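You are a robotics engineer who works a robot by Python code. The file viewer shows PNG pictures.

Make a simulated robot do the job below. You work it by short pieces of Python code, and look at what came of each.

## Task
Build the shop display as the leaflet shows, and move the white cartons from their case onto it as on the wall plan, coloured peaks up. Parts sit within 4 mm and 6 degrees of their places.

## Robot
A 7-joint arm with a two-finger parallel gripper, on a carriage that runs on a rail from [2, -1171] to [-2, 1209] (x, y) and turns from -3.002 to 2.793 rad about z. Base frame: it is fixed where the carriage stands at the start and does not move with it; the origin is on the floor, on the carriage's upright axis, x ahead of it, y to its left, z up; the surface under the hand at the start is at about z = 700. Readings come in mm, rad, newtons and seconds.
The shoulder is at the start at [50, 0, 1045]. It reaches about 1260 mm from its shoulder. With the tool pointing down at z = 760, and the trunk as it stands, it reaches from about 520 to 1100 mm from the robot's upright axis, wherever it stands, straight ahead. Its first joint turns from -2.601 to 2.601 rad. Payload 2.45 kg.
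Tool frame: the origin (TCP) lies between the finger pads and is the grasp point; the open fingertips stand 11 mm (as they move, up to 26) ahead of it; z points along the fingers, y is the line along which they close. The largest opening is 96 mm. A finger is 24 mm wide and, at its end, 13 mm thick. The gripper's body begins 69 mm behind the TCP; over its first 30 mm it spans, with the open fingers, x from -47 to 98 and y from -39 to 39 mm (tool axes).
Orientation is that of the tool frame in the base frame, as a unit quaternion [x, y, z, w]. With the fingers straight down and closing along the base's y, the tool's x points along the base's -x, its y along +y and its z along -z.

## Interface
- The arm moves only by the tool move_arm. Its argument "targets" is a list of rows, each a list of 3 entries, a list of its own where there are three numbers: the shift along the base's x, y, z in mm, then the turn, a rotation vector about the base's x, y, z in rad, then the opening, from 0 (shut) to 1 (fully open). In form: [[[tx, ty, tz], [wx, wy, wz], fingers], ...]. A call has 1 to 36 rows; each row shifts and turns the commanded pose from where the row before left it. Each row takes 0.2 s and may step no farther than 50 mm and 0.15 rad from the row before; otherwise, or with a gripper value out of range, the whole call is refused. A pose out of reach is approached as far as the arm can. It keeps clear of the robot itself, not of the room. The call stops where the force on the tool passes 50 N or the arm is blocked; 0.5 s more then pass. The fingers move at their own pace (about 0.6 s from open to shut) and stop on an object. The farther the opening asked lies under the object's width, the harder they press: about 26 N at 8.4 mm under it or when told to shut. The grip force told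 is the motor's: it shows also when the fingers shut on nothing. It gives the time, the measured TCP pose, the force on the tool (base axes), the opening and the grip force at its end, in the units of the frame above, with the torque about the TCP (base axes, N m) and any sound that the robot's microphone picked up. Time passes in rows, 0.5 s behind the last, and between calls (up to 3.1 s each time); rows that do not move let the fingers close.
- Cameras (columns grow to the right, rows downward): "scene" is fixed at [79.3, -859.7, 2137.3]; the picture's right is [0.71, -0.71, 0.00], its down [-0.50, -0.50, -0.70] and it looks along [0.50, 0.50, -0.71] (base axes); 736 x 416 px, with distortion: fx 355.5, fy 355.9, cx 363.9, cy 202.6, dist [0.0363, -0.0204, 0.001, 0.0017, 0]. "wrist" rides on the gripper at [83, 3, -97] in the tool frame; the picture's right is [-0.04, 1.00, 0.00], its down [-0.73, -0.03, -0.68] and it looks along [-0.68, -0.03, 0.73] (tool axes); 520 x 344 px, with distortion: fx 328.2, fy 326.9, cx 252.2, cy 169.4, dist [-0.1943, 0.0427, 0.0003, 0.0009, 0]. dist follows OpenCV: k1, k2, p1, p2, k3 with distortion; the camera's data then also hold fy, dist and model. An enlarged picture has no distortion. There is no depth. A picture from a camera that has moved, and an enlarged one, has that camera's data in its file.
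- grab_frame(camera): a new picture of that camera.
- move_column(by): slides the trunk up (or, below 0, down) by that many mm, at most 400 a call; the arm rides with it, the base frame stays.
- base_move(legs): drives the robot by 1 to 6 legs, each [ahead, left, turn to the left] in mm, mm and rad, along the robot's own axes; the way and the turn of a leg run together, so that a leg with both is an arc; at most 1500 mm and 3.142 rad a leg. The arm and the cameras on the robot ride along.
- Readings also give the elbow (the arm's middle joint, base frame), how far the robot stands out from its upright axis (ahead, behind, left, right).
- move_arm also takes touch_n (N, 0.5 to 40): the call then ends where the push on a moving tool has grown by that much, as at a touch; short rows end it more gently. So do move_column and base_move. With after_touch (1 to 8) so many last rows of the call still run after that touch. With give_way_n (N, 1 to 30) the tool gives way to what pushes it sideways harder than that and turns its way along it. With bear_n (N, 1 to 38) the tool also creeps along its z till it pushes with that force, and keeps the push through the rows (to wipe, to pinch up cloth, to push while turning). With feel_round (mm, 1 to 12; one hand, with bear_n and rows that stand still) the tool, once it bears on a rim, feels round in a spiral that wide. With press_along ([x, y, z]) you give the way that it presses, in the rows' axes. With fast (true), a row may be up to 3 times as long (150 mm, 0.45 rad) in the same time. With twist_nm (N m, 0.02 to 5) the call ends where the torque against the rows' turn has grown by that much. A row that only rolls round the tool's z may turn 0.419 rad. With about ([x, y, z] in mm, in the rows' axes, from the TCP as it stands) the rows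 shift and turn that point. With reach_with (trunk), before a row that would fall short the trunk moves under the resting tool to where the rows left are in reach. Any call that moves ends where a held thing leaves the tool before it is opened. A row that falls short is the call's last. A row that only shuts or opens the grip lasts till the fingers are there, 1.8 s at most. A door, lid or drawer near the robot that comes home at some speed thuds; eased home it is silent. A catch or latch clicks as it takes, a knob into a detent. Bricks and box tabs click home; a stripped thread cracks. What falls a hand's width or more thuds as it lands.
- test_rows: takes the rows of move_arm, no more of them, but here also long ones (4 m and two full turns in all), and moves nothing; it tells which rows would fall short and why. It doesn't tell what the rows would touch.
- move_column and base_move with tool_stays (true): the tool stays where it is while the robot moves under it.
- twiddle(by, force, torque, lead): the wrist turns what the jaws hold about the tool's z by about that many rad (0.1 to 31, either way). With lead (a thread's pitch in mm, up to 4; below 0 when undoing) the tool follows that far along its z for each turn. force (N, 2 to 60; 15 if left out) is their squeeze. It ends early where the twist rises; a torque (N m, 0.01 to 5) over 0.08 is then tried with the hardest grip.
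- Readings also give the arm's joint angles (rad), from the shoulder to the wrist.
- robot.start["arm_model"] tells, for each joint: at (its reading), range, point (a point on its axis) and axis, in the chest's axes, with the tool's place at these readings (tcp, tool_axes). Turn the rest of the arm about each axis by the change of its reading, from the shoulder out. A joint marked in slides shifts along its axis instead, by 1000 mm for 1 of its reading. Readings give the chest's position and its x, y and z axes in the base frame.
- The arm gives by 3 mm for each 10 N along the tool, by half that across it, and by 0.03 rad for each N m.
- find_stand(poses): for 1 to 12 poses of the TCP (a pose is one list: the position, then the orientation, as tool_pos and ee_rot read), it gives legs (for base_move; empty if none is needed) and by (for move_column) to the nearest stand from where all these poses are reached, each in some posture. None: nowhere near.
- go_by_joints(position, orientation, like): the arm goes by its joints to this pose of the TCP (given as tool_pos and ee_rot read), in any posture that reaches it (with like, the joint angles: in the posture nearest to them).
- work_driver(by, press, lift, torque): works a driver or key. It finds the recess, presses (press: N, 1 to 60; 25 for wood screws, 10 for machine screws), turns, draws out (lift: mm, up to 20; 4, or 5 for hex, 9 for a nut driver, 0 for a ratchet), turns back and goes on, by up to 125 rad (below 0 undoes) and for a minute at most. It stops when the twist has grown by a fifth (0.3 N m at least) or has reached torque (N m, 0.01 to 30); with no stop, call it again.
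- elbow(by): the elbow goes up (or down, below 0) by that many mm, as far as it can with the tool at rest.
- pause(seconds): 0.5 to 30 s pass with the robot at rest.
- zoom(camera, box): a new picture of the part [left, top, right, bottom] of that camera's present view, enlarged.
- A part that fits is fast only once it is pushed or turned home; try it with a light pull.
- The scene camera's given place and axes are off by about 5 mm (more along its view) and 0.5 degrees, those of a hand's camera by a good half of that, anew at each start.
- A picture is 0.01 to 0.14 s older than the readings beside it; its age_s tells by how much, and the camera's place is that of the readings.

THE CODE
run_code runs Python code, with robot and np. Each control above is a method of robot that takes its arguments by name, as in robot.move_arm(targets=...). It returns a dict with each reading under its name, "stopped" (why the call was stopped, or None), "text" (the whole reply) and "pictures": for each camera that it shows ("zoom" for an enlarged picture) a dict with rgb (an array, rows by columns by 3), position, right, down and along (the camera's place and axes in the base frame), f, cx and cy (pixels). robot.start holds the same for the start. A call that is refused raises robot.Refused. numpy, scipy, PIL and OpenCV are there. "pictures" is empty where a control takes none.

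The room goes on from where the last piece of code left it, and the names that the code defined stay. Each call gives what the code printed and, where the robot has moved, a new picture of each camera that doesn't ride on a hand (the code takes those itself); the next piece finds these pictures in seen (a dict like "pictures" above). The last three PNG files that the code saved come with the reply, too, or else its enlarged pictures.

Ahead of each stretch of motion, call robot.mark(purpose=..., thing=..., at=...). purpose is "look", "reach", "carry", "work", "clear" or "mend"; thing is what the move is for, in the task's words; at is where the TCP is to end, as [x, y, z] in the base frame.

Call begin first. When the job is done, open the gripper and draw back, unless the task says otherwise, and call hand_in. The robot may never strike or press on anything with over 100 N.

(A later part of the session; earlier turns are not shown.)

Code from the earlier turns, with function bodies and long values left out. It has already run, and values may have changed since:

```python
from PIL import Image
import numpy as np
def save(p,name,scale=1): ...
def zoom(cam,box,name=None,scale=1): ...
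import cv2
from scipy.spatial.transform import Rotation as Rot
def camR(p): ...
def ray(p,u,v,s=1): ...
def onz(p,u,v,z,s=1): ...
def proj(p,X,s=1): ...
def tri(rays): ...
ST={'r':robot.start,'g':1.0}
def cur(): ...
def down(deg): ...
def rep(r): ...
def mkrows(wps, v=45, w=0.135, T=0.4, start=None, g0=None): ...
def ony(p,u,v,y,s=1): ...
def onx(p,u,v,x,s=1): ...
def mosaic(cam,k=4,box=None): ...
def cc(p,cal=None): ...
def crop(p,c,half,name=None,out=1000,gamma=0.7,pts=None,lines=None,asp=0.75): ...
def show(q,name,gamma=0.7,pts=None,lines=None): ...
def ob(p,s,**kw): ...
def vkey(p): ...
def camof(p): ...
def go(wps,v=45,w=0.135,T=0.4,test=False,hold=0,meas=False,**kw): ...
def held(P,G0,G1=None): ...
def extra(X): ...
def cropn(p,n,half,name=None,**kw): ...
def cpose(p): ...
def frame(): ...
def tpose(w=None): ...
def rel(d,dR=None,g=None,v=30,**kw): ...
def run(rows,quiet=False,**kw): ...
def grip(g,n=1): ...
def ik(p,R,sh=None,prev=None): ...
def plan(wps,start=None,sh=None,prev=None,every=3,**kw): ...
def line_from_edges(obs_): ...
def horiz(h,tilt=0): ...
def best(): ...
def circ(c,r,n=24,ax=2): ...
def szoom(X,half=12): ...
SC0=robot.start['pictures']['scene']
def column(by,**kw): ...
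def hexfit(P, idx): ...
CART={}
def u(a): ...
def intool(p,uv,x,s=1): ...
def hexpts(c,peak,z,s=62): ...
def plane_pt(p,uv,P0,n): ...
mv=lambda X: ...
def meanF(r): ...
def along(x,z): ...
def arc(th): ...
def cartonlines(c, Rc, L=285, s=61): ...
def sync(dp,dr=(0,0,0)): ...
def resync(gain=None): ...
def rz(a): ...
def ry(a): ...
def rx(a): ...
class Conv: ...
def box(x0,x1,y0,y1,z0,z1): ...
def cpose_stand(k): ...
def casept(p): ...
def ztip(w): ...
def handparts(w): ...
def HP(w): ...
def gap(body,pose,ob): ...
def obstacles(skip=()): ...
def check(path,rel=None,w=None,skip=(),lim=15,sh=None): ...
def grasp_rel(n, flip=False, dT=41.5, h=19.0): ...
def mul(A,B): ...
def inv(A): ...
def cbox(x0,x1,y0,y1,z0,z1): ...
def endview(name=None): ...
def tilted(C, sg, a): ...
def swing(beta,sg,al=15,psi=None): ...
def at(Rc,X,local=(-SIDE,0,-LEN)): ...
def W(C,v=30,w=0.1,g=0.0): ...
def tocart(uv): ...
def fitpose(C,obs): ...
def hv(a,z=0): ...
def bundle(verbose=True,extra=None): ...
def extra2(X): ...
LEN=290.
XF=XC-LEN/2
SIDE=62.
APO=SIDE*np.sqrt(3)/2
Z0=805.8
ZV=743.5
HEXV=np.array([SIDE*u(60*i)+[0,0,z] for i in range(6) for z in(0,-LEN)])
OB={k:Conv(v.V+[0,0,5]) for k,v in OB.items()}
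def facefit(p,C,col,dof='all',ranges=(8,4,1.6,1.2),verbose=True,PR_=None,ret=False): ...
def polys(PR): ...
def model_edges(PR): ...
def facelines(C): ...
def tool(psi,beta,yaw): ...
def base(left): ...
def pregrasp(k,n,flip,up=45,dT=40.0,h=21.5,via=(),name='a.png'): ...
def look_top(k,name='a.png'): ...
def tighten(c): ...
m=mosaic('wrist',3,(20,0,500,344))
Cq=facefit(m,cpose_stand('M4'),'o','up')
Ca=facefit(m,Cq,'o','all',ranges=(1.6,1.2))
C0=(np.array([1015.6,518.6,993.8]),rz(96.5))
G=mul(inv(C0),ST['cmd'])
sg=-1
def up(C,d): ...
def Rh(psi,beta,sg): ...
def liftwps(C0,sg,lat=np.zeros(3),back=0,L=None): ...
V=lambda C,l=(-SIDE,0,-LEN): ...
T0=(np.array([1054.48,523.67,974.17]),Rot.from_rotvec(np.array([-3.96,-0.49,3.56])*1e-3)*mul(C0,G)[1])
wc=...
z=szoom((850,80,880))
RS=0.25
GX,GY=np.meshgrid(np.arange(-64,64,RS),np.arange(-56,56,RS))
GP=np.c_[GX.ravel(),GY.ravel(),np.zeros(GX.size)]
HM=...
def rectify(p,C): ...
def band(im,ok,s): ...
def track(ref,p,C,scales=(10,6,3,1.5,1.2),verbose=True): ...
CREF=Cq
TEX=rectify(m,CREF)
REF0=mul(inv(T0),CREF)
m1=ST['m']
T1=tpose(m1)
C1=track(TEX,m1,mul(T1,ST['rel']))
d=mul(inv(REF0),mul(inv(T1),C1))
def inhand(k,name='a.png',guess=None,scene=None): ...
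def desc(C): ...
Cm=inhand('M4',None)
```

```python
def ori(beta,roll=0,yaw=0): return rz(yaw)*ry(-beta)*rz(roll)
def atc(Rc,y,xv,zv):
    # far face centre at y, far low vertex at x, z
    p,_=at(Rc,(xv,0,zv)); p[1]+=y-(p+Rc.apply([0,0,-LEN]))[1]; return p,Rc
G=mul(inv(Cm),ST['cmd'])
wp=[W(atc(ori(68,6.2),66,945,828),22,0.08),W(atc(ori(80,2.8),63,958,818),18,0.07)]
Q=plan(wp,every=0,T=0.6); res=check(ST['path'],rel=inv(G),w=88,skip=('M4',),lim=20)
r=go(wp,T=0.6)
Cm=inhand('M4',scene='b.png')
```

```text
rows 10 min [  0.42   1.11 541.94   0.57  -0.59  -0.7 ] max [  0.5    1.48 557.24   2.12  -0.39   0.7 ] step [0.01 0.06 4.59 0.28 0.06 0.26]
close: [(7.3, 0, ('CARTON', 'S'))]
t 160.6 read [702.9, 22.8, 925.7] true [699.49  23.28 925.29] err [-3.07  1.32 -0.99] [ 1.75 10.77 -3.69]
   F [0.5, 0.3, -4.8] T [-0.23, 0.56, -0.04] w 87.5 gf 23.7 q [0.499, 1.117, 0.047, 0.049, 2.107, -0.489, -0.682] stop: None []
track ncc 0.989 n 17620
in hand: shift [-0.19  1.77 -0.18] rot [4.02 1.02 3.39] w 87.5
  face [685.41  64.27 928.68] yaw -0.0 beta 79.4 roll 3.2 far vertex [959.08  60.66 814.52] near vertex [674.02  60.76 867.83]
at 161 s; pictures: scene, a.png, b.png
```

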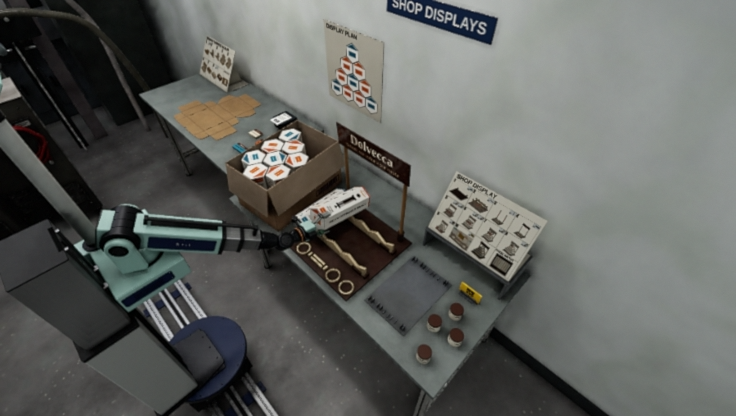

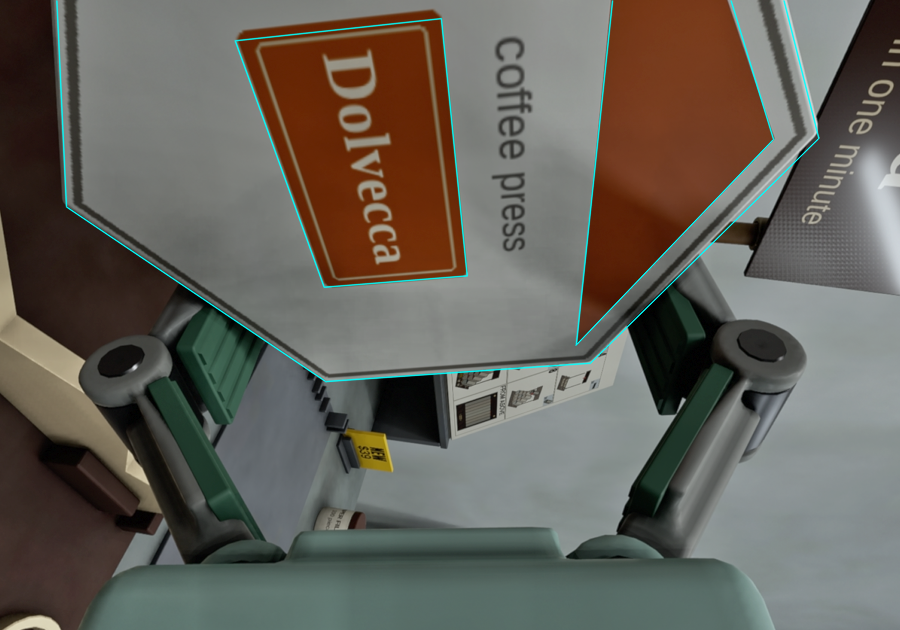

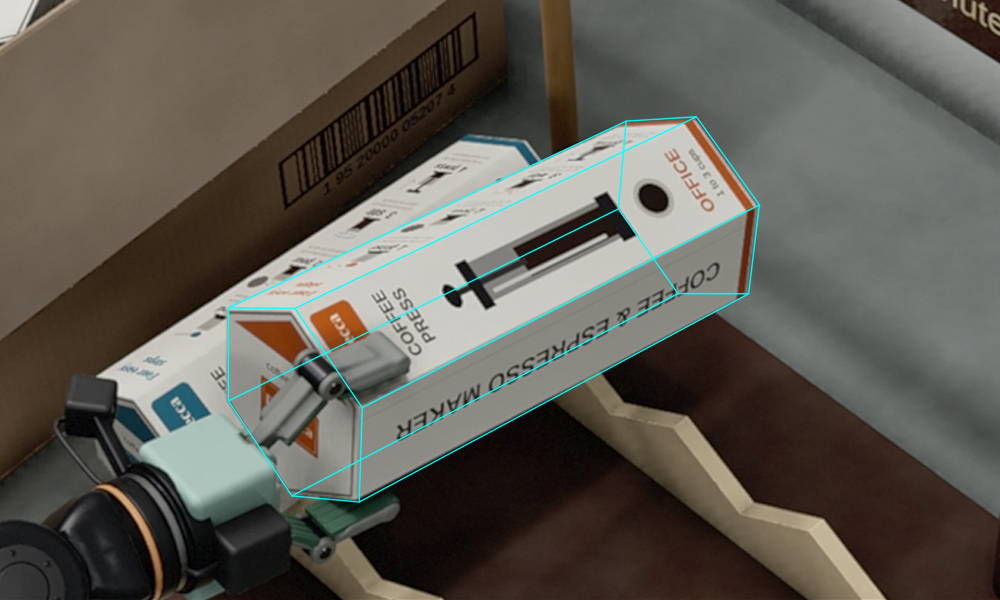

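```python
G=mul(inv(Cm),ST['cmd'])
def atn(Rc,y,xf,dz,xr=914.2,zv=ZV):
    # face centre at x=xf, axis at y, low edge dz above the notch at x=xr
    ax=Rc.apply([0,0,-1]); v=Rc.apply([-SIDE,0,0]); t=(xr-xf-v[0])/ax[0]
    return np.array([xf,y-ax[1]*t,zv+dz-v[2]-ax[2]*t]),Rc
y0=66.65
wp=[W(atn(ori(83,2),y0-2.2,679,28),14,0.05),W(atn(ori(86.5,0.8),y0-0.8,675.5,5),9,0.04),W((np.array([XF,y0,Z0+1.5]),ori(89.3)),6,0.03)]
Q=plan(wp,every=0,T=0.5); res=check(ST['path'],rel=inv(G),w=88,skip=('M4',),lim=12)
r=go(wp,T=0.5,hold=2)
print(meanF(r))
Cm=inhand('M4',scene='b.png')
```

```text
rows 15 min [  0.5    0.88 557.24   2.12  -0.8   -1.05] max [  0.51   1.11 631.76   2.52  -0.5   -0.7 ] step [0.   0.03 6.96 0.05 0.03 0.05]
close: [(-0.6, 15, ('CARTON', 'br2')), (-0.6, 15, ('CARTON', 'br3')), (1.4, 15, ('CARTON', 'fr2')), (1.4, 15, ('CARTON', 'fr3')), (1.9, 14, ('CARTON', 'S')), (9.3, 15, ('fingm', 'fr2'))]
t 164.1 read [690.4, 24.6, 806.9] true [688.91  24.71 805.31] err [-2.49  0.33 -0.18] [-0.77  4.39 -2.65]
   F [0.9, -0.1, -5.3] T [-0.22, 0.58, -0.04] w 87.5 gf 22.6 q [0.51, 0.881, 0.084, 0.086, 2.515, -0.798, -1.049] stop: None []
['mean force: [0.17, 0.38, -5.34]']
track ncc 0.990 n 17641
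in hand: shift [-0.21  1.78 -0.21] rot [4.01 1.03 3.41] w 87.5
  face [673.78  66.11 808.18] yaw -0.0 beta 89.6 roll 0.1 far vertex [963.29  65.79 743.96] near vertex [673.3   66.01 746.19]
at 164 s; pictures: scene, a.png, b.png
```

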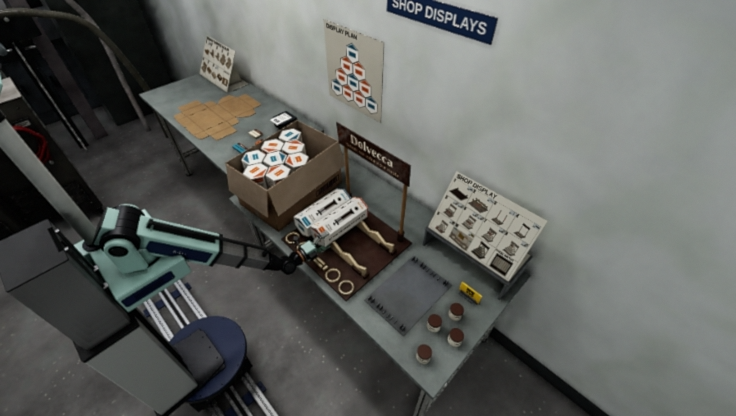

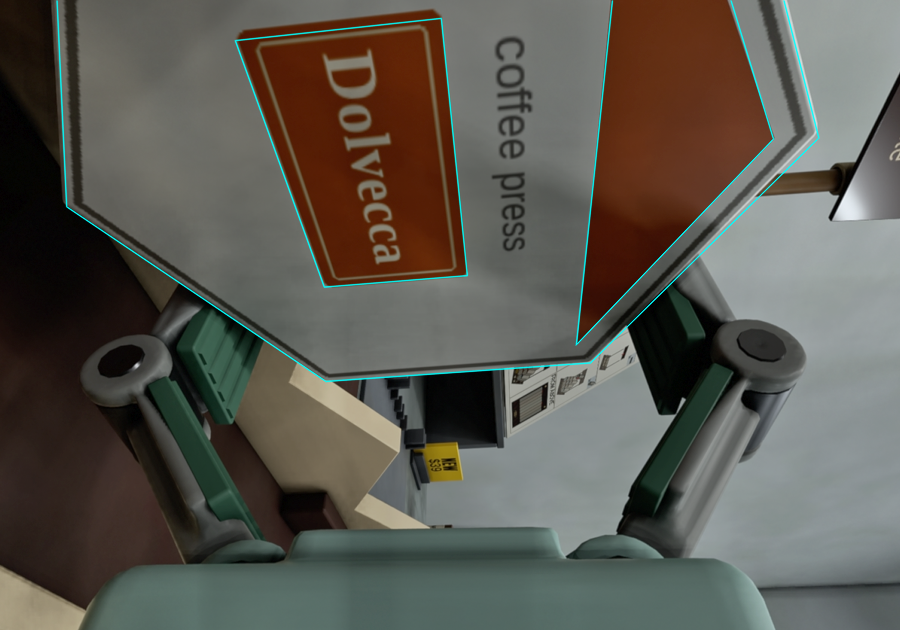

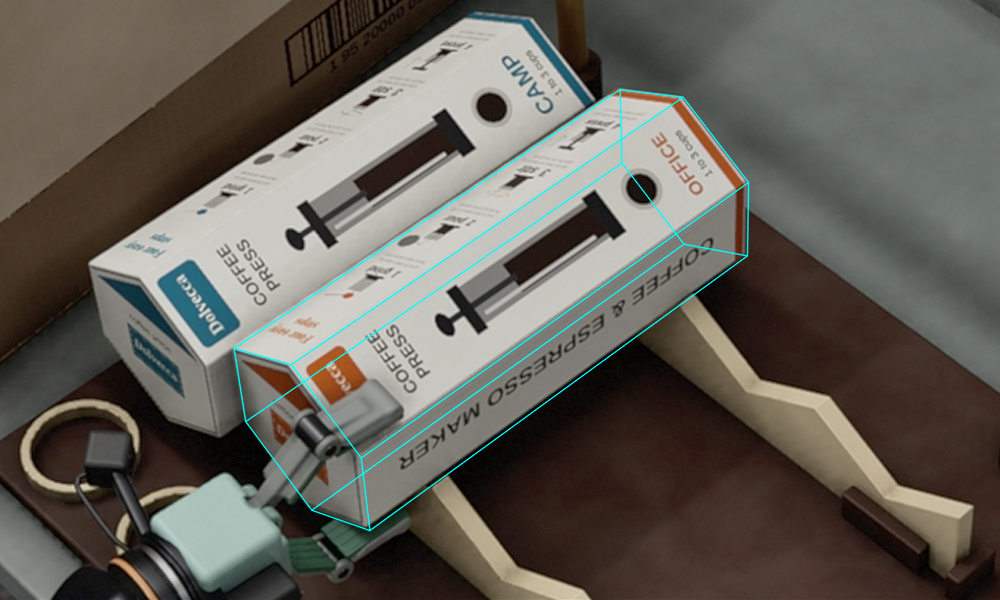

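```python
r=rel([1.0,0.5,-3.5],v=3,hold=2,T=0.2); print(meanF(r))
Cm=inhand('M4',name=None,scene='b.png')
```

```text
t 165.2 read [690.0, 24.6, 805.3] true [689.52  25.48 801.51] err [-2.88  0.6  -0.48] [ 4.75 -3.66 -0.06]
   F [-0.8, -0.6, -2.4] T [-0.04, 0.36, -0.02] w 87.5 gf 22.9 q [0.51, 0.876, 0.086, 0.087, 2.524, -0.81, -1.051] stop: None []
['mean force: [0.14, -0.58, -2.54]']
track ncc 0.989 n 17652
in hand: shift [-0.24  1.76 -0.28] rot [3.97 1.04 3.39] w 87.5
  face [674.22  66.49 805.21] yaw -0.1 beta 89.9 roll -0.1 far vertex [964.08  66.31 742.58] near vertex [674.08  66.57 743.21]
at 165 s; pictures: scene, b.png
```

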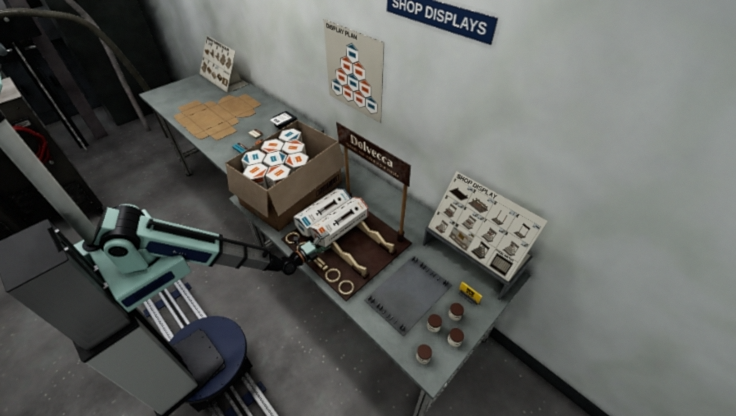

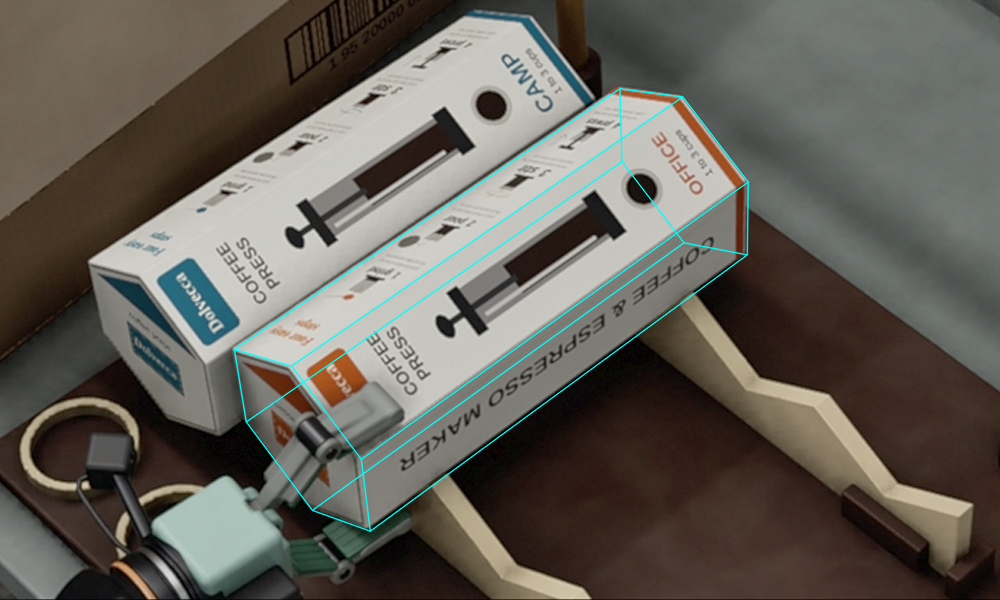

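```python
CART['M4']['pose']=(np.array([674.2,66.6,Z0]),ori(90))
print(ST['r']['chest position'],ST['r']['robot x, y, heading'])
for k,o in OB.items():
    if k[0] in 'wf' and k[:2]!='fr': print(k,o.V.min(0),o.V.max(0))
p,R=ST['cmd']
wps=[(p+[-3,-9,0],None,1.0,6),(p+[-55,-14,3],None,1.0,22),(np.array([605,5,900]),tool(0,60,-100),1.0),(np.array([598,2,1075]),down(-173.4),1.0)]
Q=plan(wps,every=2); res=check(ST['path'],lim=12)
```

```text
[-0.8, 274.7, 1206.7] [-0.3, 271.1, 0.005]
wN [559.23 308.24 705.  ] [ 598.98  632.71 1003.  ]
wF [1054.22  362.89  705.  ] [1093.97  687.36 1003.  ]
wR [594.56 308.24 705.  ] [1093.97  367.3  1003.  ]
wL [559.23 628.3  705.  ] [1058.64  687.36 1003.  ]
flapR [595.   266.49 845.  ] [1098.58  363.33 1003.  ]
flapN [517.48 303.63 845.  ] [ 595.    632.27 1003.  ]
[692.  25. 802.] [  0.5    0.88 634.62   2.52  -0.81  -1.05]
[690.  19. 802.] [  0.52   0.88 634.81   2.5   -0.81  -1.04]
[659.  13. 804.] [  0.56   0.85 615.98   2.46  -0.85  -1.02]
[629.   9. 829.] [  0.6    0.9  566.23   2.26  -0.73  -0.84]
[613.   7. 876.] [  0.63   1.06 513.43   1.65  -0.55  -0.21]
[604.   5. 914.] [  0.6    1.21 487.94   0.99  -0.53   0.55]
[603.   4. 943.] [  0.55   1.33 481.     0.48  -0.61   1.27]
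[602.   4. 972.] [  0.5    1.45 492.13   0.17  -0.82   1.75]
[ 601.    3. 1002.] [  0.47   1.55 518.42   0.04  -1.09   2.05]
[ 600.    3. 1031.] [  0.45   1.63 555.04  -0.01  -1.35   2.28]
[ 599.    2. 1060.] [  0.46   1.69 596.81  -0.01  -1.59   2.47]
[ 598.    2. 1075.] [  0.46   1.71 618.67   0.    -1.71   2.57]
[ 598.    2. 1075.] [  0.46   1.71 618.67   0.    -1.71   2.57]
rows 22 min [  0.45   0.85 481.    -0.02  -1.71  -1.05] max [  0.63   1.71 634.84   2.52  -0.53   2.57] step [ 0.03  0.09 29.91  0.36  0.13  0.39]
close: [(-23.5, 0, ('fingm', 'M4')), (-22.8, 0, ('fingp', 'M4')), (-7.6, 1, ('linkm', 'M4')), (-7.2, 1, ('linkp', 'M4')), (3.4, 2, ('fingm', 'fr2')), (7.6, 4, ('linkm', 'rings'))]
at 165 s; pictures: none, as the robot has not moved
```

```python
GM4=G
def hinged(G0,sg,dl):
    # tool pose in the carton frame when the tool lags the carton's lean by dl degrees
    E=np.array([0,sg*28.,G0[0][2]-14]); Rt=rx(-sg*dl); return mul((E-Rt.apply(E),Rt),G0)
def WG(C,Gx,v=30,w=0.1,g=0.0): T=mul(C,Gx); return (T[0],T[1],g,v,w)
CART['M1']['top']=994.; C0=cpose_stand('M1'); sg=-1; G=grasp_rel(-90,True,40,20)
Cs=liftwps(C0,sg,L=[(25,0,0),(100,1.0,0),(190,3,0),(250,6,0),(295,10,0),(338,14,0)])
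for C in Cs: print(C[0],V(C,(0,-sg*APO,-LEN)))
for cy in (745,800,900):
    sh=np.array([50,cy,1207.])
    T=mul(C0,G)
    print(cy,ik(*T,sh,prev=np.array([0,0,0,0,-1.5,2.7])))
    for dl in (14,10,6):
        T=mul(Cs[-1],hinged(G,sg,dl)); print('   ',dl,T[0],ik(*T,sh,prev=np.array([0,0,0,0,-1.5,2.7])))
```

```text
[ 638.01  476.28 1019.  ] [691.35 482.49 729.  ]
[ 643.03  476.86 1093.02] [691.33 482.49 802.13]
[ 653.02  478.03 1180.79] [691.2  482.47 888.38]
[ 667.83  479.75 1236.8 ] [690.76 482.42 942.77]
[ 687.22  482.01 1275.27] [689.73 482.3  980.35]
[ 706.12  484.21 1310.4 ] [ 688.18  482.12 1016.02]
745 [  0.46   1.54 612.86   0.    -1.54   2.56]
    14 [ 659.04  478.73 1298.18] [  0.41   2.   732.5    0.    -2.     2.61]
    10 [ 660.04  478.84 1298.98] [  0.4    2.   745.31  -0.04  -2.06   2.61]
    6 [ 661.09  478.97 1299.71] [  0.39   1.99 757.78  -0.08  -2.11   2.6 ]
800 [  0.54   1.55 639.29   0.    -1.55   2.49]
    14 [ 659.04  478.73 1298.18] [  0.49   1.99 754.24   0.    -1.99   2.54]
    10 [ 660.04  478.84 1298.98] [  0.47   1.98 766.55  -0.04  -2.04   2.53]
    6 [ 661.09  478.97 1299.71] [  0.46   1.98 778.55  -0.09  -2.09   2.53]
900 [  0.66   1.55 695.96   0.    -1.55   2.36]
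    14 [ 659.04  478.73 1298.18] [  0.61   1.96 801.95   0.    -1.96   2.42]
    10 [ 660.04  478.84 1298.98] [  0.59   1.96 813.32  -0.05  -2.01   2.41]
    6 [ 661.09  478.97 1299.71] [  0.58   1.95 824.41  -0.1   -2.06   2.41]
at 165 s; pictures: none, as the robot has not moved
```

```python
p,R=ST['cmd']
robot.mark(purpose='clear',thing='orange carton in the bottom row',at=[637.,11.,805.])
wps=[(p+[-3,-9,0],None,1.0,4),(p+[-55,-14,5],None,1.0,18)]
r=go(wps,T=0.3)
robot.mark(purpose='reach',thing='orange carton in the case',at=[598.,472.,974.])
wps=[(np.array([605,-5,905]),tool(0,60,-100),1.0),(np.array([598,-30,1080]),down(-173.4),1.0)]
Q=plan(wps,every=0); res=check(ST['path'],lim=12)
r=go(wps)
z=szoom((820,100,820)); crop(z,(800,100,820),340,'b.png',lines=cartonlines(*CART['M4']['pose'],L=LEN,s=SIDE)+cartonlines(*CART['S']['pose'],L=LEN,s=SIDE),asp=0.6)
r=base(775-271.1)
print(tpose()[0],ST['cmd'][0])
q=look_top('M1')
```

```text
t 167.9 read [636.0, 12.0, 808.3] true [635.    12.3  805.97] err [-2.41  1.42 -1.02] [-3.26 -0.47  1.95]
   F [-0.5, 0.5, 0.4] T [0.0, -0.03, -0.02] w 96.1 gf 0.0 q [0.595, 0.84, 0.068, 0.072, 2.438, -0.878, -1.018] stop: None []
rows 18 min [  0.5    0.84 488.04  -0.01  -1.71  -1.01] max [  0.64   1.71 634.34   2.44  -0.56   2.52] step [ 0.03  0.09 28.76  0.36  0.13  0.38]
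close: [(10.5, 0, ('linkm', 'rings'))]
t 172.0 read [596.1, -29.1, 1081.5] true [ 595.36  -28.9  1082.07] err [-2.64  1.1   2.07] [ 0.19  1.94 -3.24]
   F [0.0, 0.0, -0.6] T [0.01, -0.01, -0.01] w 96.1 gf 0.2 q [0.513, 1.716, 0.086, 0.087, -0.002, -1.717, 2.522] stop: None []
[ -3.7  774.2    0.01] [-1.0, 775.1, 1208.6] [597.2, 474.1, 1082.4] [ 595.3   474.52 1082.6 ] [ 595.8  475.5 1080. ] None 174.8
[ 595.3   474.52 1082.6 ] [ 595.8  475.5 1080. ]
facefit n 63 hex 30 med err 0.09
facefit n 65 hex 30 med err 0.13
M1 flat [0.58 0.15 0.  ] -0.28550828364177283 free z [-0.94  0.03 -2.65]
at 175 s; pictures: scene, b.png, a.png
```

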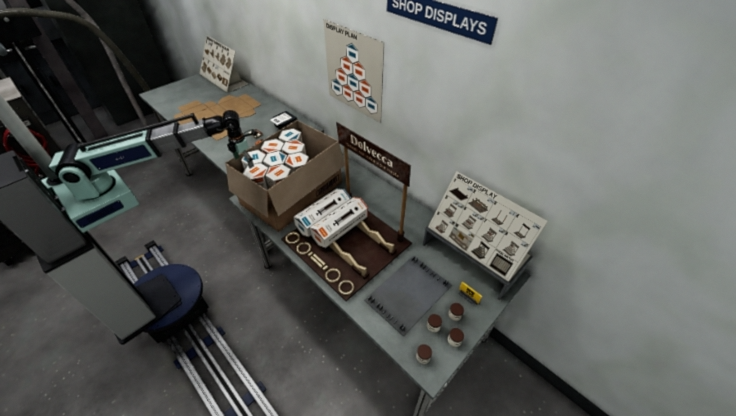

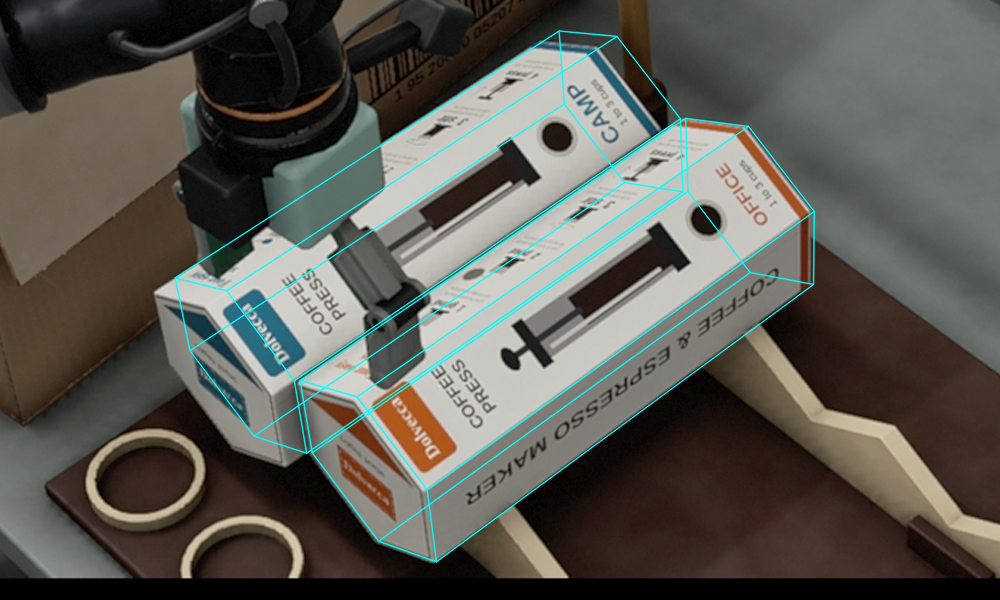

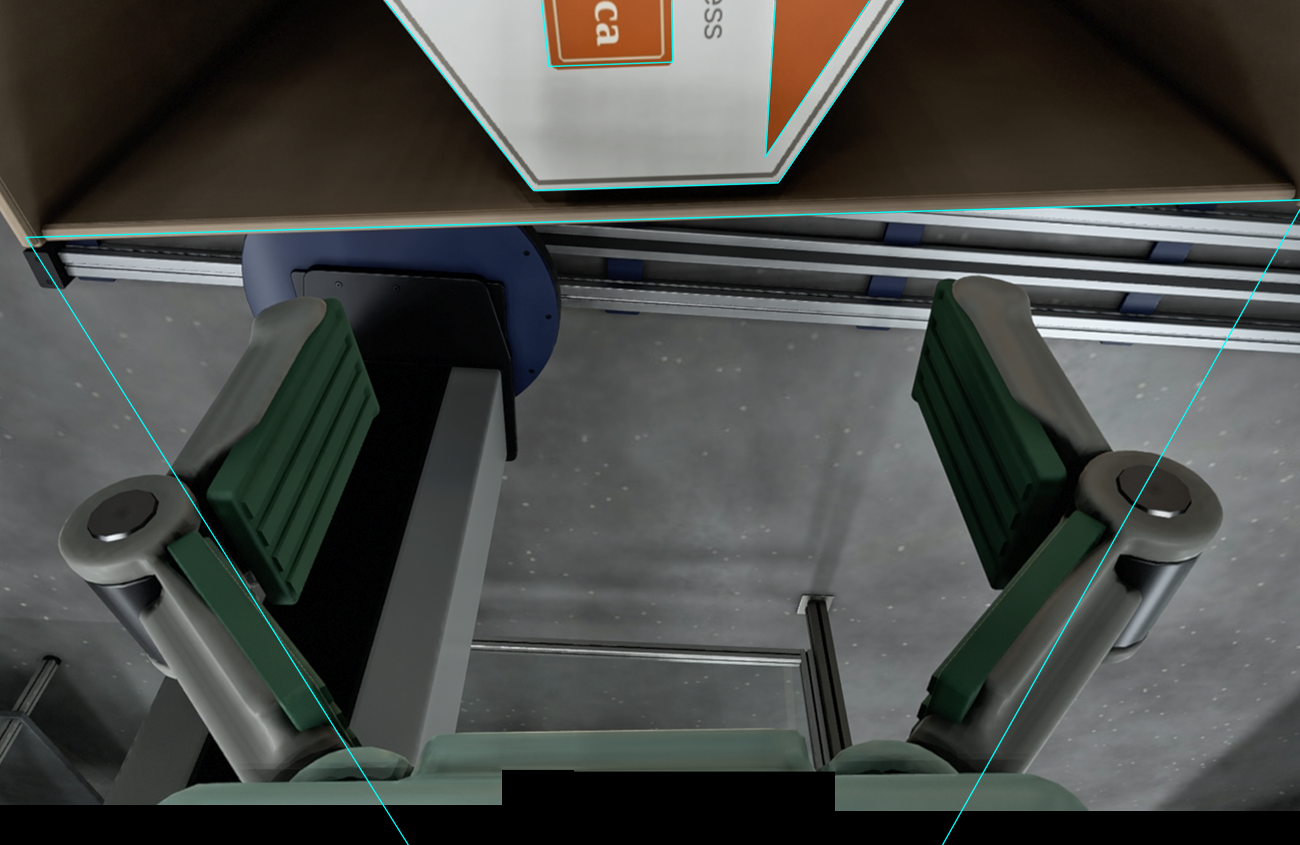

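```python
def szoom2(X,k=6):
    u_,v_=proj(cc(dict(SC0,cam='scene')),X)[0]
    z=robot.zoom(camera='scene',box=[int(u_-62),int(v_-35),int(u_+61),int(v_+34)])['pictures']['zoom']; z['cam']='scene'; return z
z=szoom((780,110,820))
CS=(np.array([657,175.95,Z0]),ori(90))
q=crop(z,(680,120,810),130,'b.png',lines=facelines(CS)+facelines(CART['M4']['pose']),asp=0.8)
q=crop(z,(950,120,850),130,'c.png',lines=facelines(CS)+facelines(CART['M4']['pose']),asp=0.8)
for C,c in ((CS,'b'),(CART['M4']['pose'],'o')):
    print(facefit(z,C,c,'x')[0])
```

```text
facefit n 28 hex 0 med err 0.57
[656.35 175.95 805.8 ]
facefit: too few 0 8
[674.2  66.6 805.8]
at 175 s; pictures: b.png, c.png
```

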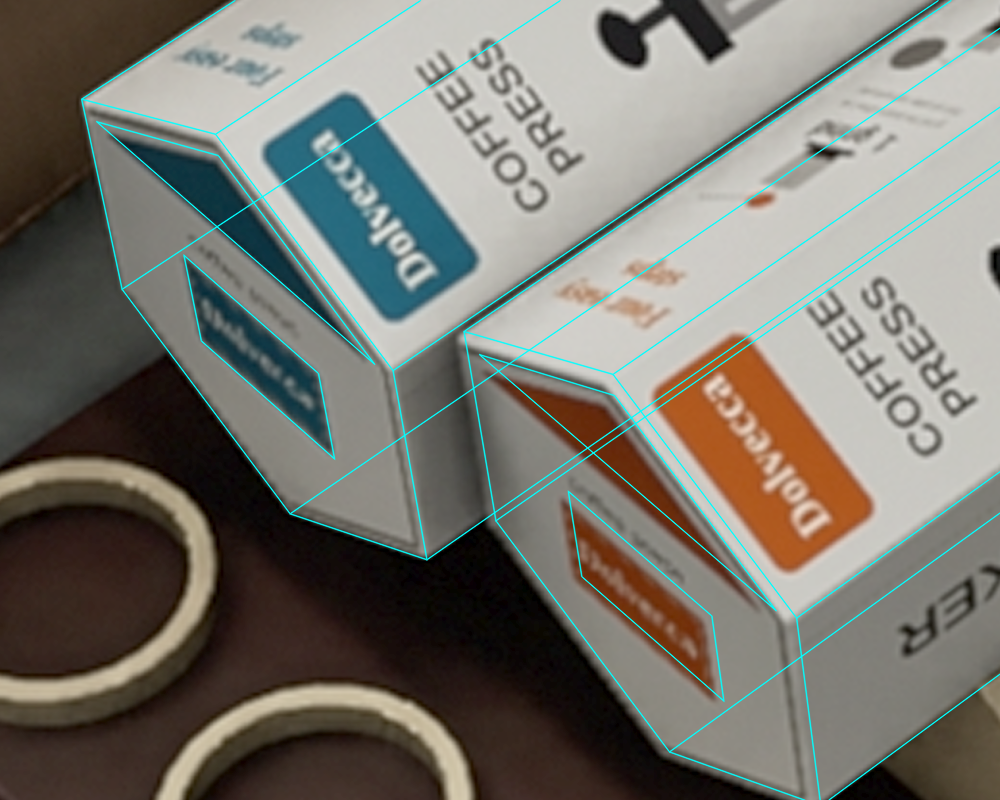

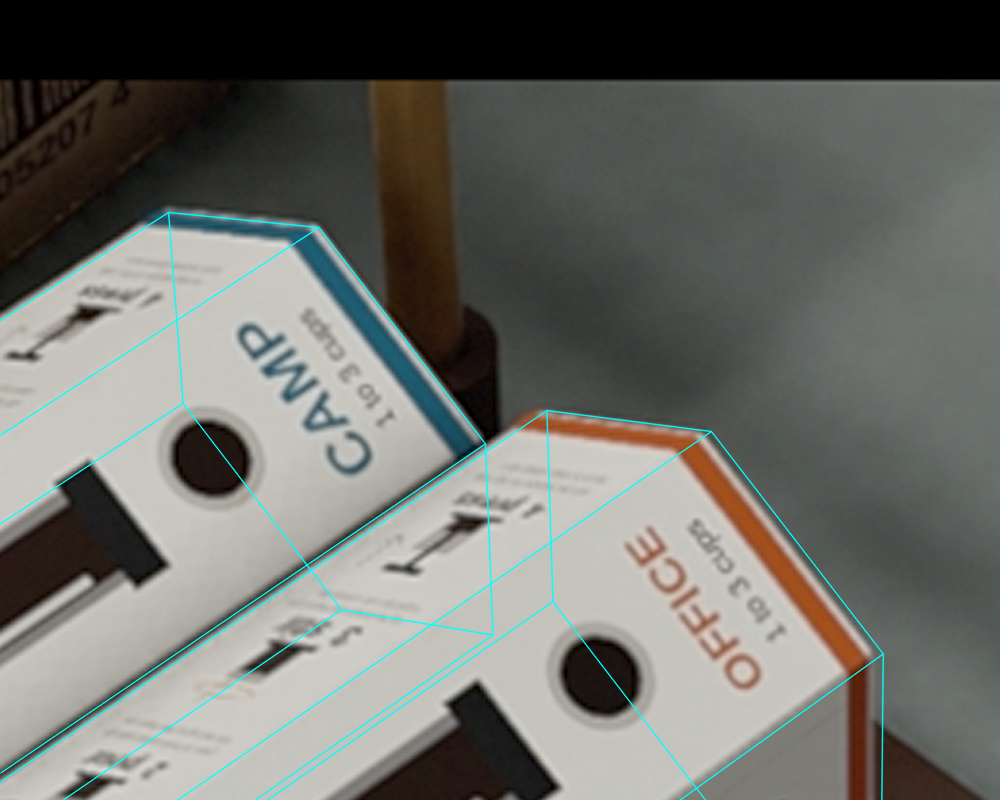

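```python
CART['S']['pose']=(np.array([656.5,175.95,Z0]),ori(90)); CART['M4']['pose']=(np.array([672.4,66.6,Z0]),ori(90))
CART['M1']['c']=np.array([637.5,476.4]); 
G=grasp_rel(-90,True,40,21); T=mul(cpose_stand('M1'),G)
resync(0.4)
r=go([(T[0]+[0,0,60],T[1],1.0),(T[0]+[0,0,42],None,1.0,25)])
q=look_top('M1')
print(best()[0],mul(cpose_stand('M1'),G)[0])
```

```text
resync [ 0.45 -1.19  2.5 ] [-2.44  2.01 -1.8 ]
t 176.3 read [598.2, 469.2, 1017.6] true [ 598.27  471.07 1017.46] err [ 0.52 -0.9   2.46] [-0.82  3.05 -1.49]
   F [-0.7, -0.3, 0.4] T [-0.01, 0.01, -0.02] w 96.1 gf 0.0 q [0.515, 1.614, 0.084, 0.087, -0.002, -1.616, 2.527] stop: None []
facefit n 79 hex 30 med err 0.33
facefit n 84 hex 35 med err 0.09
M1 flat [1.55 1.27 0.  ] 0.12023629886095108 free z [ 0.73  0.98 -1.59]
[ 598.07  470.75 1016.69] [599.3  473.15 973.  ]
at 176 s; pictures: scene, a.png
```

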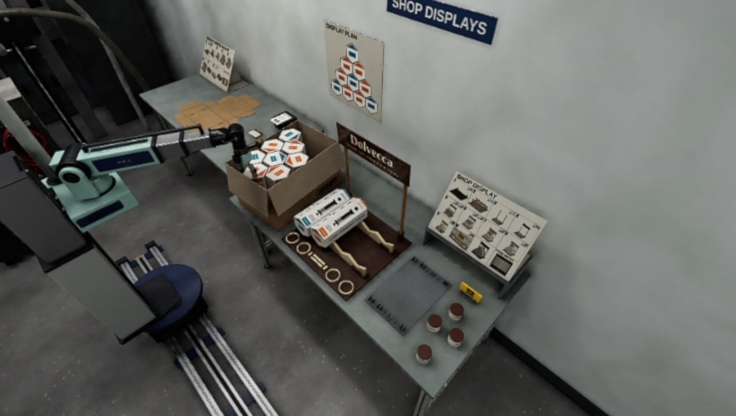

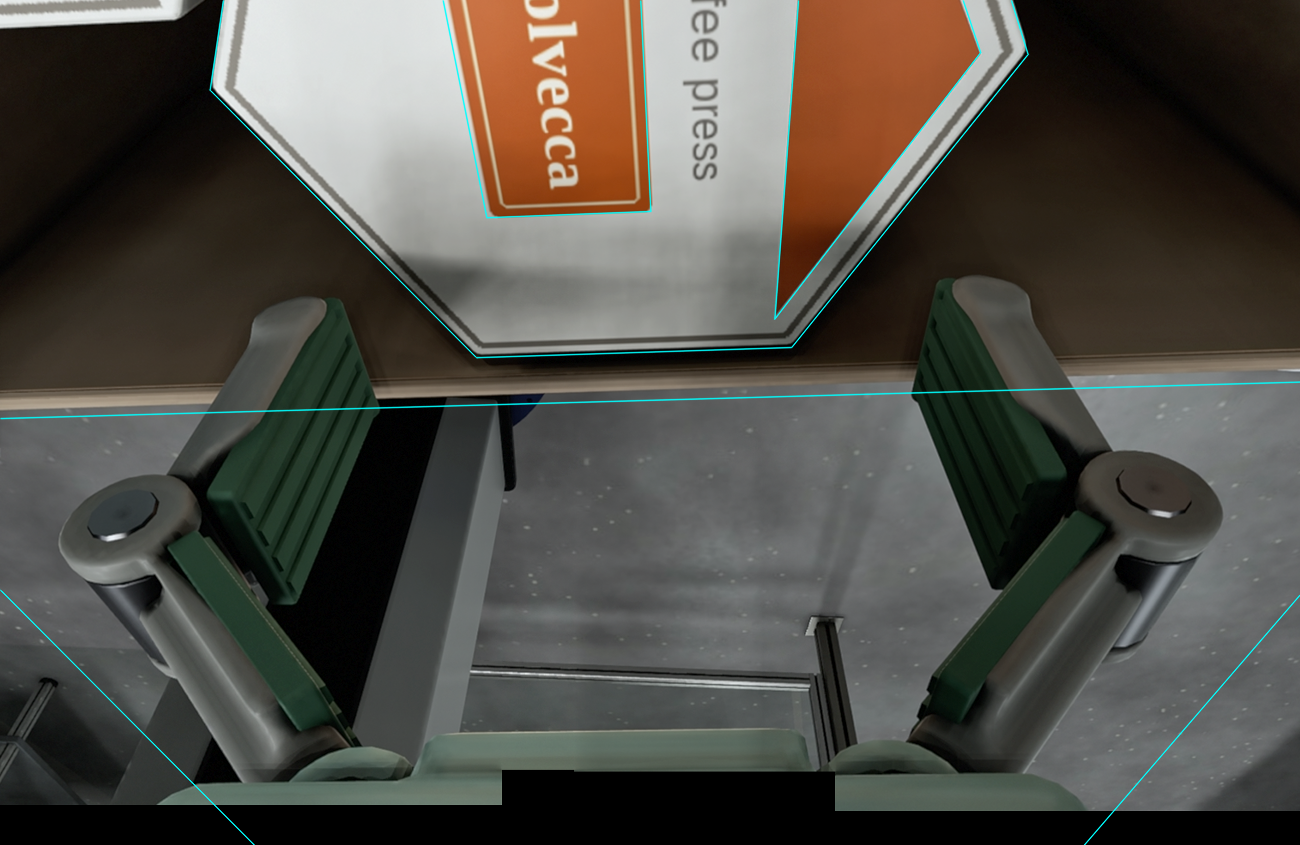

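```python
def take_ref(k,name='a.png'):
    global TEX,REF0,G,C0
    m=mosaic('wrist',3,(20,0,500,344)); Tm=tpose(m)
    Cq=facefit(m,cpose_stand(k),CART[k]['col'],'up')
    TEX=rectify(m,Cq); REF0=mul(inv(Tm),Cq); ST['rel']=REF0
    C0=mul(best(),REF0); C0=(C0[0],Cq[1]); G=mul(inv(C0),ST['cmd'])
    print('carton',Cq[0],Cq[1].as_rotvec(degrees=True)[2],'tool in carton',inv(REF0)[0],'G',G[0])
    cropn(m,(0,0),0.8,name,out=900,asp=0.7,gamma=0.8,lines=facelines(Cq)[:3])
def descend(k,Gk,close=True):
    T=mul(cpose_stand(k),Gk); d=T[0]-tpose()[0]
    r=go([(ST['cmd'][0]+[d[0],d[1],-12],T[1],1.0,8),(ST['cmd'][0]+d,None,1.0,5)],touch_n=7,T=0.3)
    if r['stopped'] or np.linalg.norm(r['contact_force'])>3: return r
    if close: r=grip(0.0); take_ref(k)
    return r
CART['M1']['c']=np.array([637.9,477.3])
r=descend('M1',G)
```

```text
t 178.9 read [598.1, 471.2, 973.3] true [596.96 472.5  972.19] err [-0.67 -1.18  1.65] [ 0.79  3.34 -4.71]
   F [0.5, 0.3, -0.2] T [0.02, -0.01, -0.01] w 96.1 gf 0.1 q [0.513, 1.543, 0.084, 0.086, -0.002, -1.546, 2.529] stop: None []
t 180.0 read [597.3, 471.3, 973.7] true [596.91 473.46 972.8 ] err [-0.72 -0.22  2.26] [-1.64  1.87 -3.89]
   F [-0.4, 1.3, -1.0] T [-0.02, -0.01, 0.01] w 87.6 gf 25.7 q [0.513, 1.543, 0.084, 0.086, 0.0, -1.546, 2.527] stop: None []
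facefit n 103 hex 39 med err 0.17
carton [637.78 477.71 992.49] -83.7282501088153 tool in carton [ -0.24 -41.09 -19.69] G [ -1.02 -40.64 -21.53]
at 180 s; pictures: scene, a.png
```

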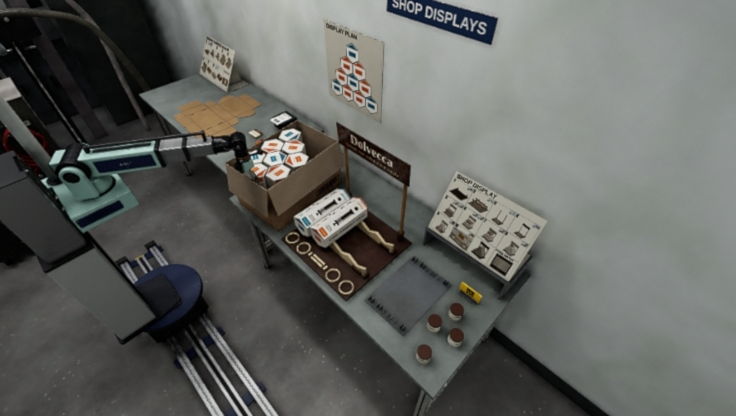

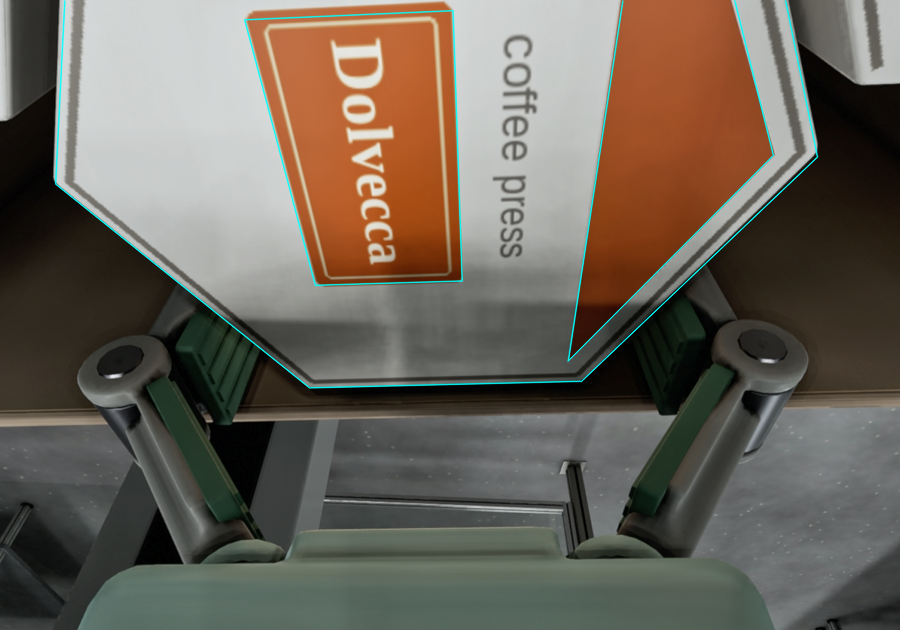

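```python
def atz(Rc,xy,zmin):
    P=Rc.apply(HEXV); c=Rc.apply([0,0,-LEN/2]); return np.array([xy[0]-c[0],xy[1]-c[1],zmin-P[:,2].min()]),Rc
sg=-1
Ls=[(25,0,0),(100,1.0,0),(190,3,0),(250,6,0),(295,10,0),(340,14,0)]
Cs=liftwps(C0,sg,L=Ls); dls=[0,1,3,6.5,11,15]
wl=[WG(C,hinged(G,sg,dl),v) for C,dl,v in zip(Cs,dls,(12,22,28,28,24,20))]
def Rh(psi,beta,sg,al=14): return rz(psi)*ry(-beta)*rx(sg*al)
print(Cs[-1][0]+Cs[-1][1].apply([0,0,-145]))
wc=[WG(atz(Rh(-55,0,sg),(725,420),1018),hinged(G,sg,11),24),
    WG(atz(Rh(-20,5,sg),(775,300),1018),hinged(G,sg,2),30),
    W(atz(Rh(5,18,sg),(790,150),1010),32),
    W(atz(Rh(14,42,sg),(790,-10),940),32),
    W(atc(ori(66,7),-48,935,850),26,0.08),W(atc(ori(80,2.8),-47,958,822),18,0.07)]
Q=plan(wl+wc,every=3,T=0.6); print('q6 min',Q[:,4].min())
# carton path on its own
wcC=Cs+[atz(Rh(-55,0,sg),(725,420),1018),atz(Rh(-20,5,sg),(775,300),1018),atz(Rh(5,18,sg),(790,150),1010),atz(Rh(14,42,sg),(790,-10),940),atc(ori(66,7),-48,935,850),atc(ori(80,2.8),-47,958,822)]
res=check(ST['path'],w=88,skip=('M1',),lim=20)
mkrows([W(C,28) for C in wcC],T=0.6,start=ST['cmd']); res=check(ST['path'],rel=inv(G),w=88,skip=('M1',),lim=20)
```

```text
[ 671.42  480.77 1169.77]
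[598. 474. 971.] [  0.5    1.54 626.98   0.    -1.54   2.53]
[598. 474. 990.] [  0.5    1.57 626.79   0.    -1.57   2.53]
[ 601.  474. 1048.] [  0.5    1.66 631.74   0.    -1.66   2.53]
[ 607.  475. 1124.] [  0.49   1.78 648.39   0.    -1.78   2.54]
[ 622.  476. 1203.] [  0.48   1.89 679.4    0.    -1.88   2.55]
[ 646.  479. 1269.] [  0.46   1.97 719.57   0.01  -1.95   2.57]
[ 674.  461. 1297.] [  0.46   1.98 763.64  -0.    -1.98   2.42]
[ 706.  422. 1299.] [  0.48   1.96 811.18  -0.04  -1.98   2.1 ]
[ 731.  371. 1300.] [  0.5    1.94 847.21  -0.12  -1.92   1.77]
[ 752.  314. 1302.] [  0.53   1.93 875.51  -0.18  -1.83   1.44]
[ 756.  234. 1297.] [  0.62   1.91 889.09  -0.12  -1.66   1.12]
[ 749.  142. 1285.] [  0.75   1.88 905.69   0.05  -1.49   0.81]
[ 732.   61. 1243.] [  0.87   1.81 917.98   0.28  -1.35   0.61]
[ 713.  -17. 1194.] [  0.97   1.73 944.02   0.53  -1.24   0.41]
[ 711.  -56. 1129.] [  1.03   1.63 959.05   0.77  -1.15   0.25]
[ 715.  -78. 1055.] [  1.06   1.52 975.01   1.02  -1.09   0.08]
[714. -88. 992.] [  1.08   1.43 989.15   1.25  -1.06  -0.08]
[707. -88. 942.] [  1.09   1.35 996.2    1.45  -1.07  -0.21]
[705. -88. 930.] [  1.09   1.33 998.98   1.5   -1.07  -0.23]
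rows 53 min [  0.46   1.33 626.77  -0.18  -1.98  -0.23] max [  1.09   1.99 998.98   1.5   -1.06   2.57] step [ 0.04  0.04 16.16  0.09  0.06  0.11]
q6 min -1.982659241395672
close: [(2.6, 2, ('linkm', 'wN')), (2.9, 1, ('linkp', 'wN')), (5.1, 2, ('fingm', 'wN')), (5.4, 0, ('fingp', 'wN')), (6.6, 2, ('linkm', 'flapN')), (6.9, 2, ('linkp', 'flapN')), (9.1, 2, ('fingm', 'flapN')), (9.4, 2, ('fingp', 'flapN'))]
close: [(-0.8, 9, ('CARTON', 'L1')), (1.7, 9, ('CARTON', 'R1')), (2.6, 1, ('linkm', 'wN')), (2.9, 0, ('linkp', 'wN')), (3.6, 12, ('CARTON', 'wN')), (5.1, 1, ('fingm', 'wN')), (5.4, 0, ('fingp', 'wN')), (6.6, 1, ('linkm', 'flapN')), (6.9, 1, ('linkp', 'flapN')), (7.2, 10, ('CARTON', 'flapN')), (9.1, 1, ('fingm', 'flapN')), (9.4, 1, ('fingp', 'flapN')), (11.1, 10, ('CARTON', 'M2')), (13.2, 25, ('CARTON', 'wR')), (13.9, 25, ('CARTON', 'flapR')), (14.9, 50, ('CARTON', 'M4')), (20.0, 21, ('CARTON', 'R2'))]
at 180 s; pictures: none, as the robot has not moved
```

```python
Ls=[(25,0,0),(100,0.5,0),(190,1.8,0),(255,4.5,0),(300,9,0),(340,14,0)]
Cs=liftwps(C0,sg,L=Ls); dls=[0,0.5,1.8,5,10,15]
wl=[WG(C,hinged(G,sg,dl),v) for C,dl,v in zip(Cs,dls,(12,22,28,28,22,18))]
Q=plan(wl,every=0,T=0.6)
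robot.mark(purpose='carry',thing='orange carton to the bottom row, third valley',at=[693.,-83.,806.])
r=go(wl,T=0.6)
print(r['chest position'])
Cm=inhand('M1',guess=mul(inv(hinged(inv(REF0),sg,15)),(np.zeros(3),Rot.identity())),scene='b.png')
print('zmin',(Cm[1].apply(HEXV)+Cm[0])[:,2].min())
```

```text
rows 19 min [  0.45   1.54 626.71   0.    -1.98   2.53] max [  0.5    2.   739.94   0.01  -1.54   2.58] step [ 0.01  0.04 13.11  0.    0.04  0.01]
t 184.3 read [658.2, 478.8, 1300.1] true [ 657.53  479.78 1299.57] err [-0.3  -0.52  3.03] [-1.48  0.66 -4.37]
   F [-0.1, 0.4, -5.3] T [-0.01, 0.08, 0.05] w 86.4 gf 22.9 q [0.464, 2.0, 0.141, 0.143, 0.009, -1.988, 2.581] stop: None []
[-1.8, 774.2, 1207.7]
track ncc 0.958 n 15188
in hand: shift [  0.01   9.1  -10.81] rot [-16.07   0.03  -0.05] w 86.4
  face [ 707.6   484.91 1308.52] yaw -173.9 beta 15.0 roll 90.2 far vertex [ 626.    538.58 1028.51] near vertex [ 700.79  546.54 1308.59]
zmin 1014.4839707004849
at 184 s; pictures: scene, a.png, b.png
```

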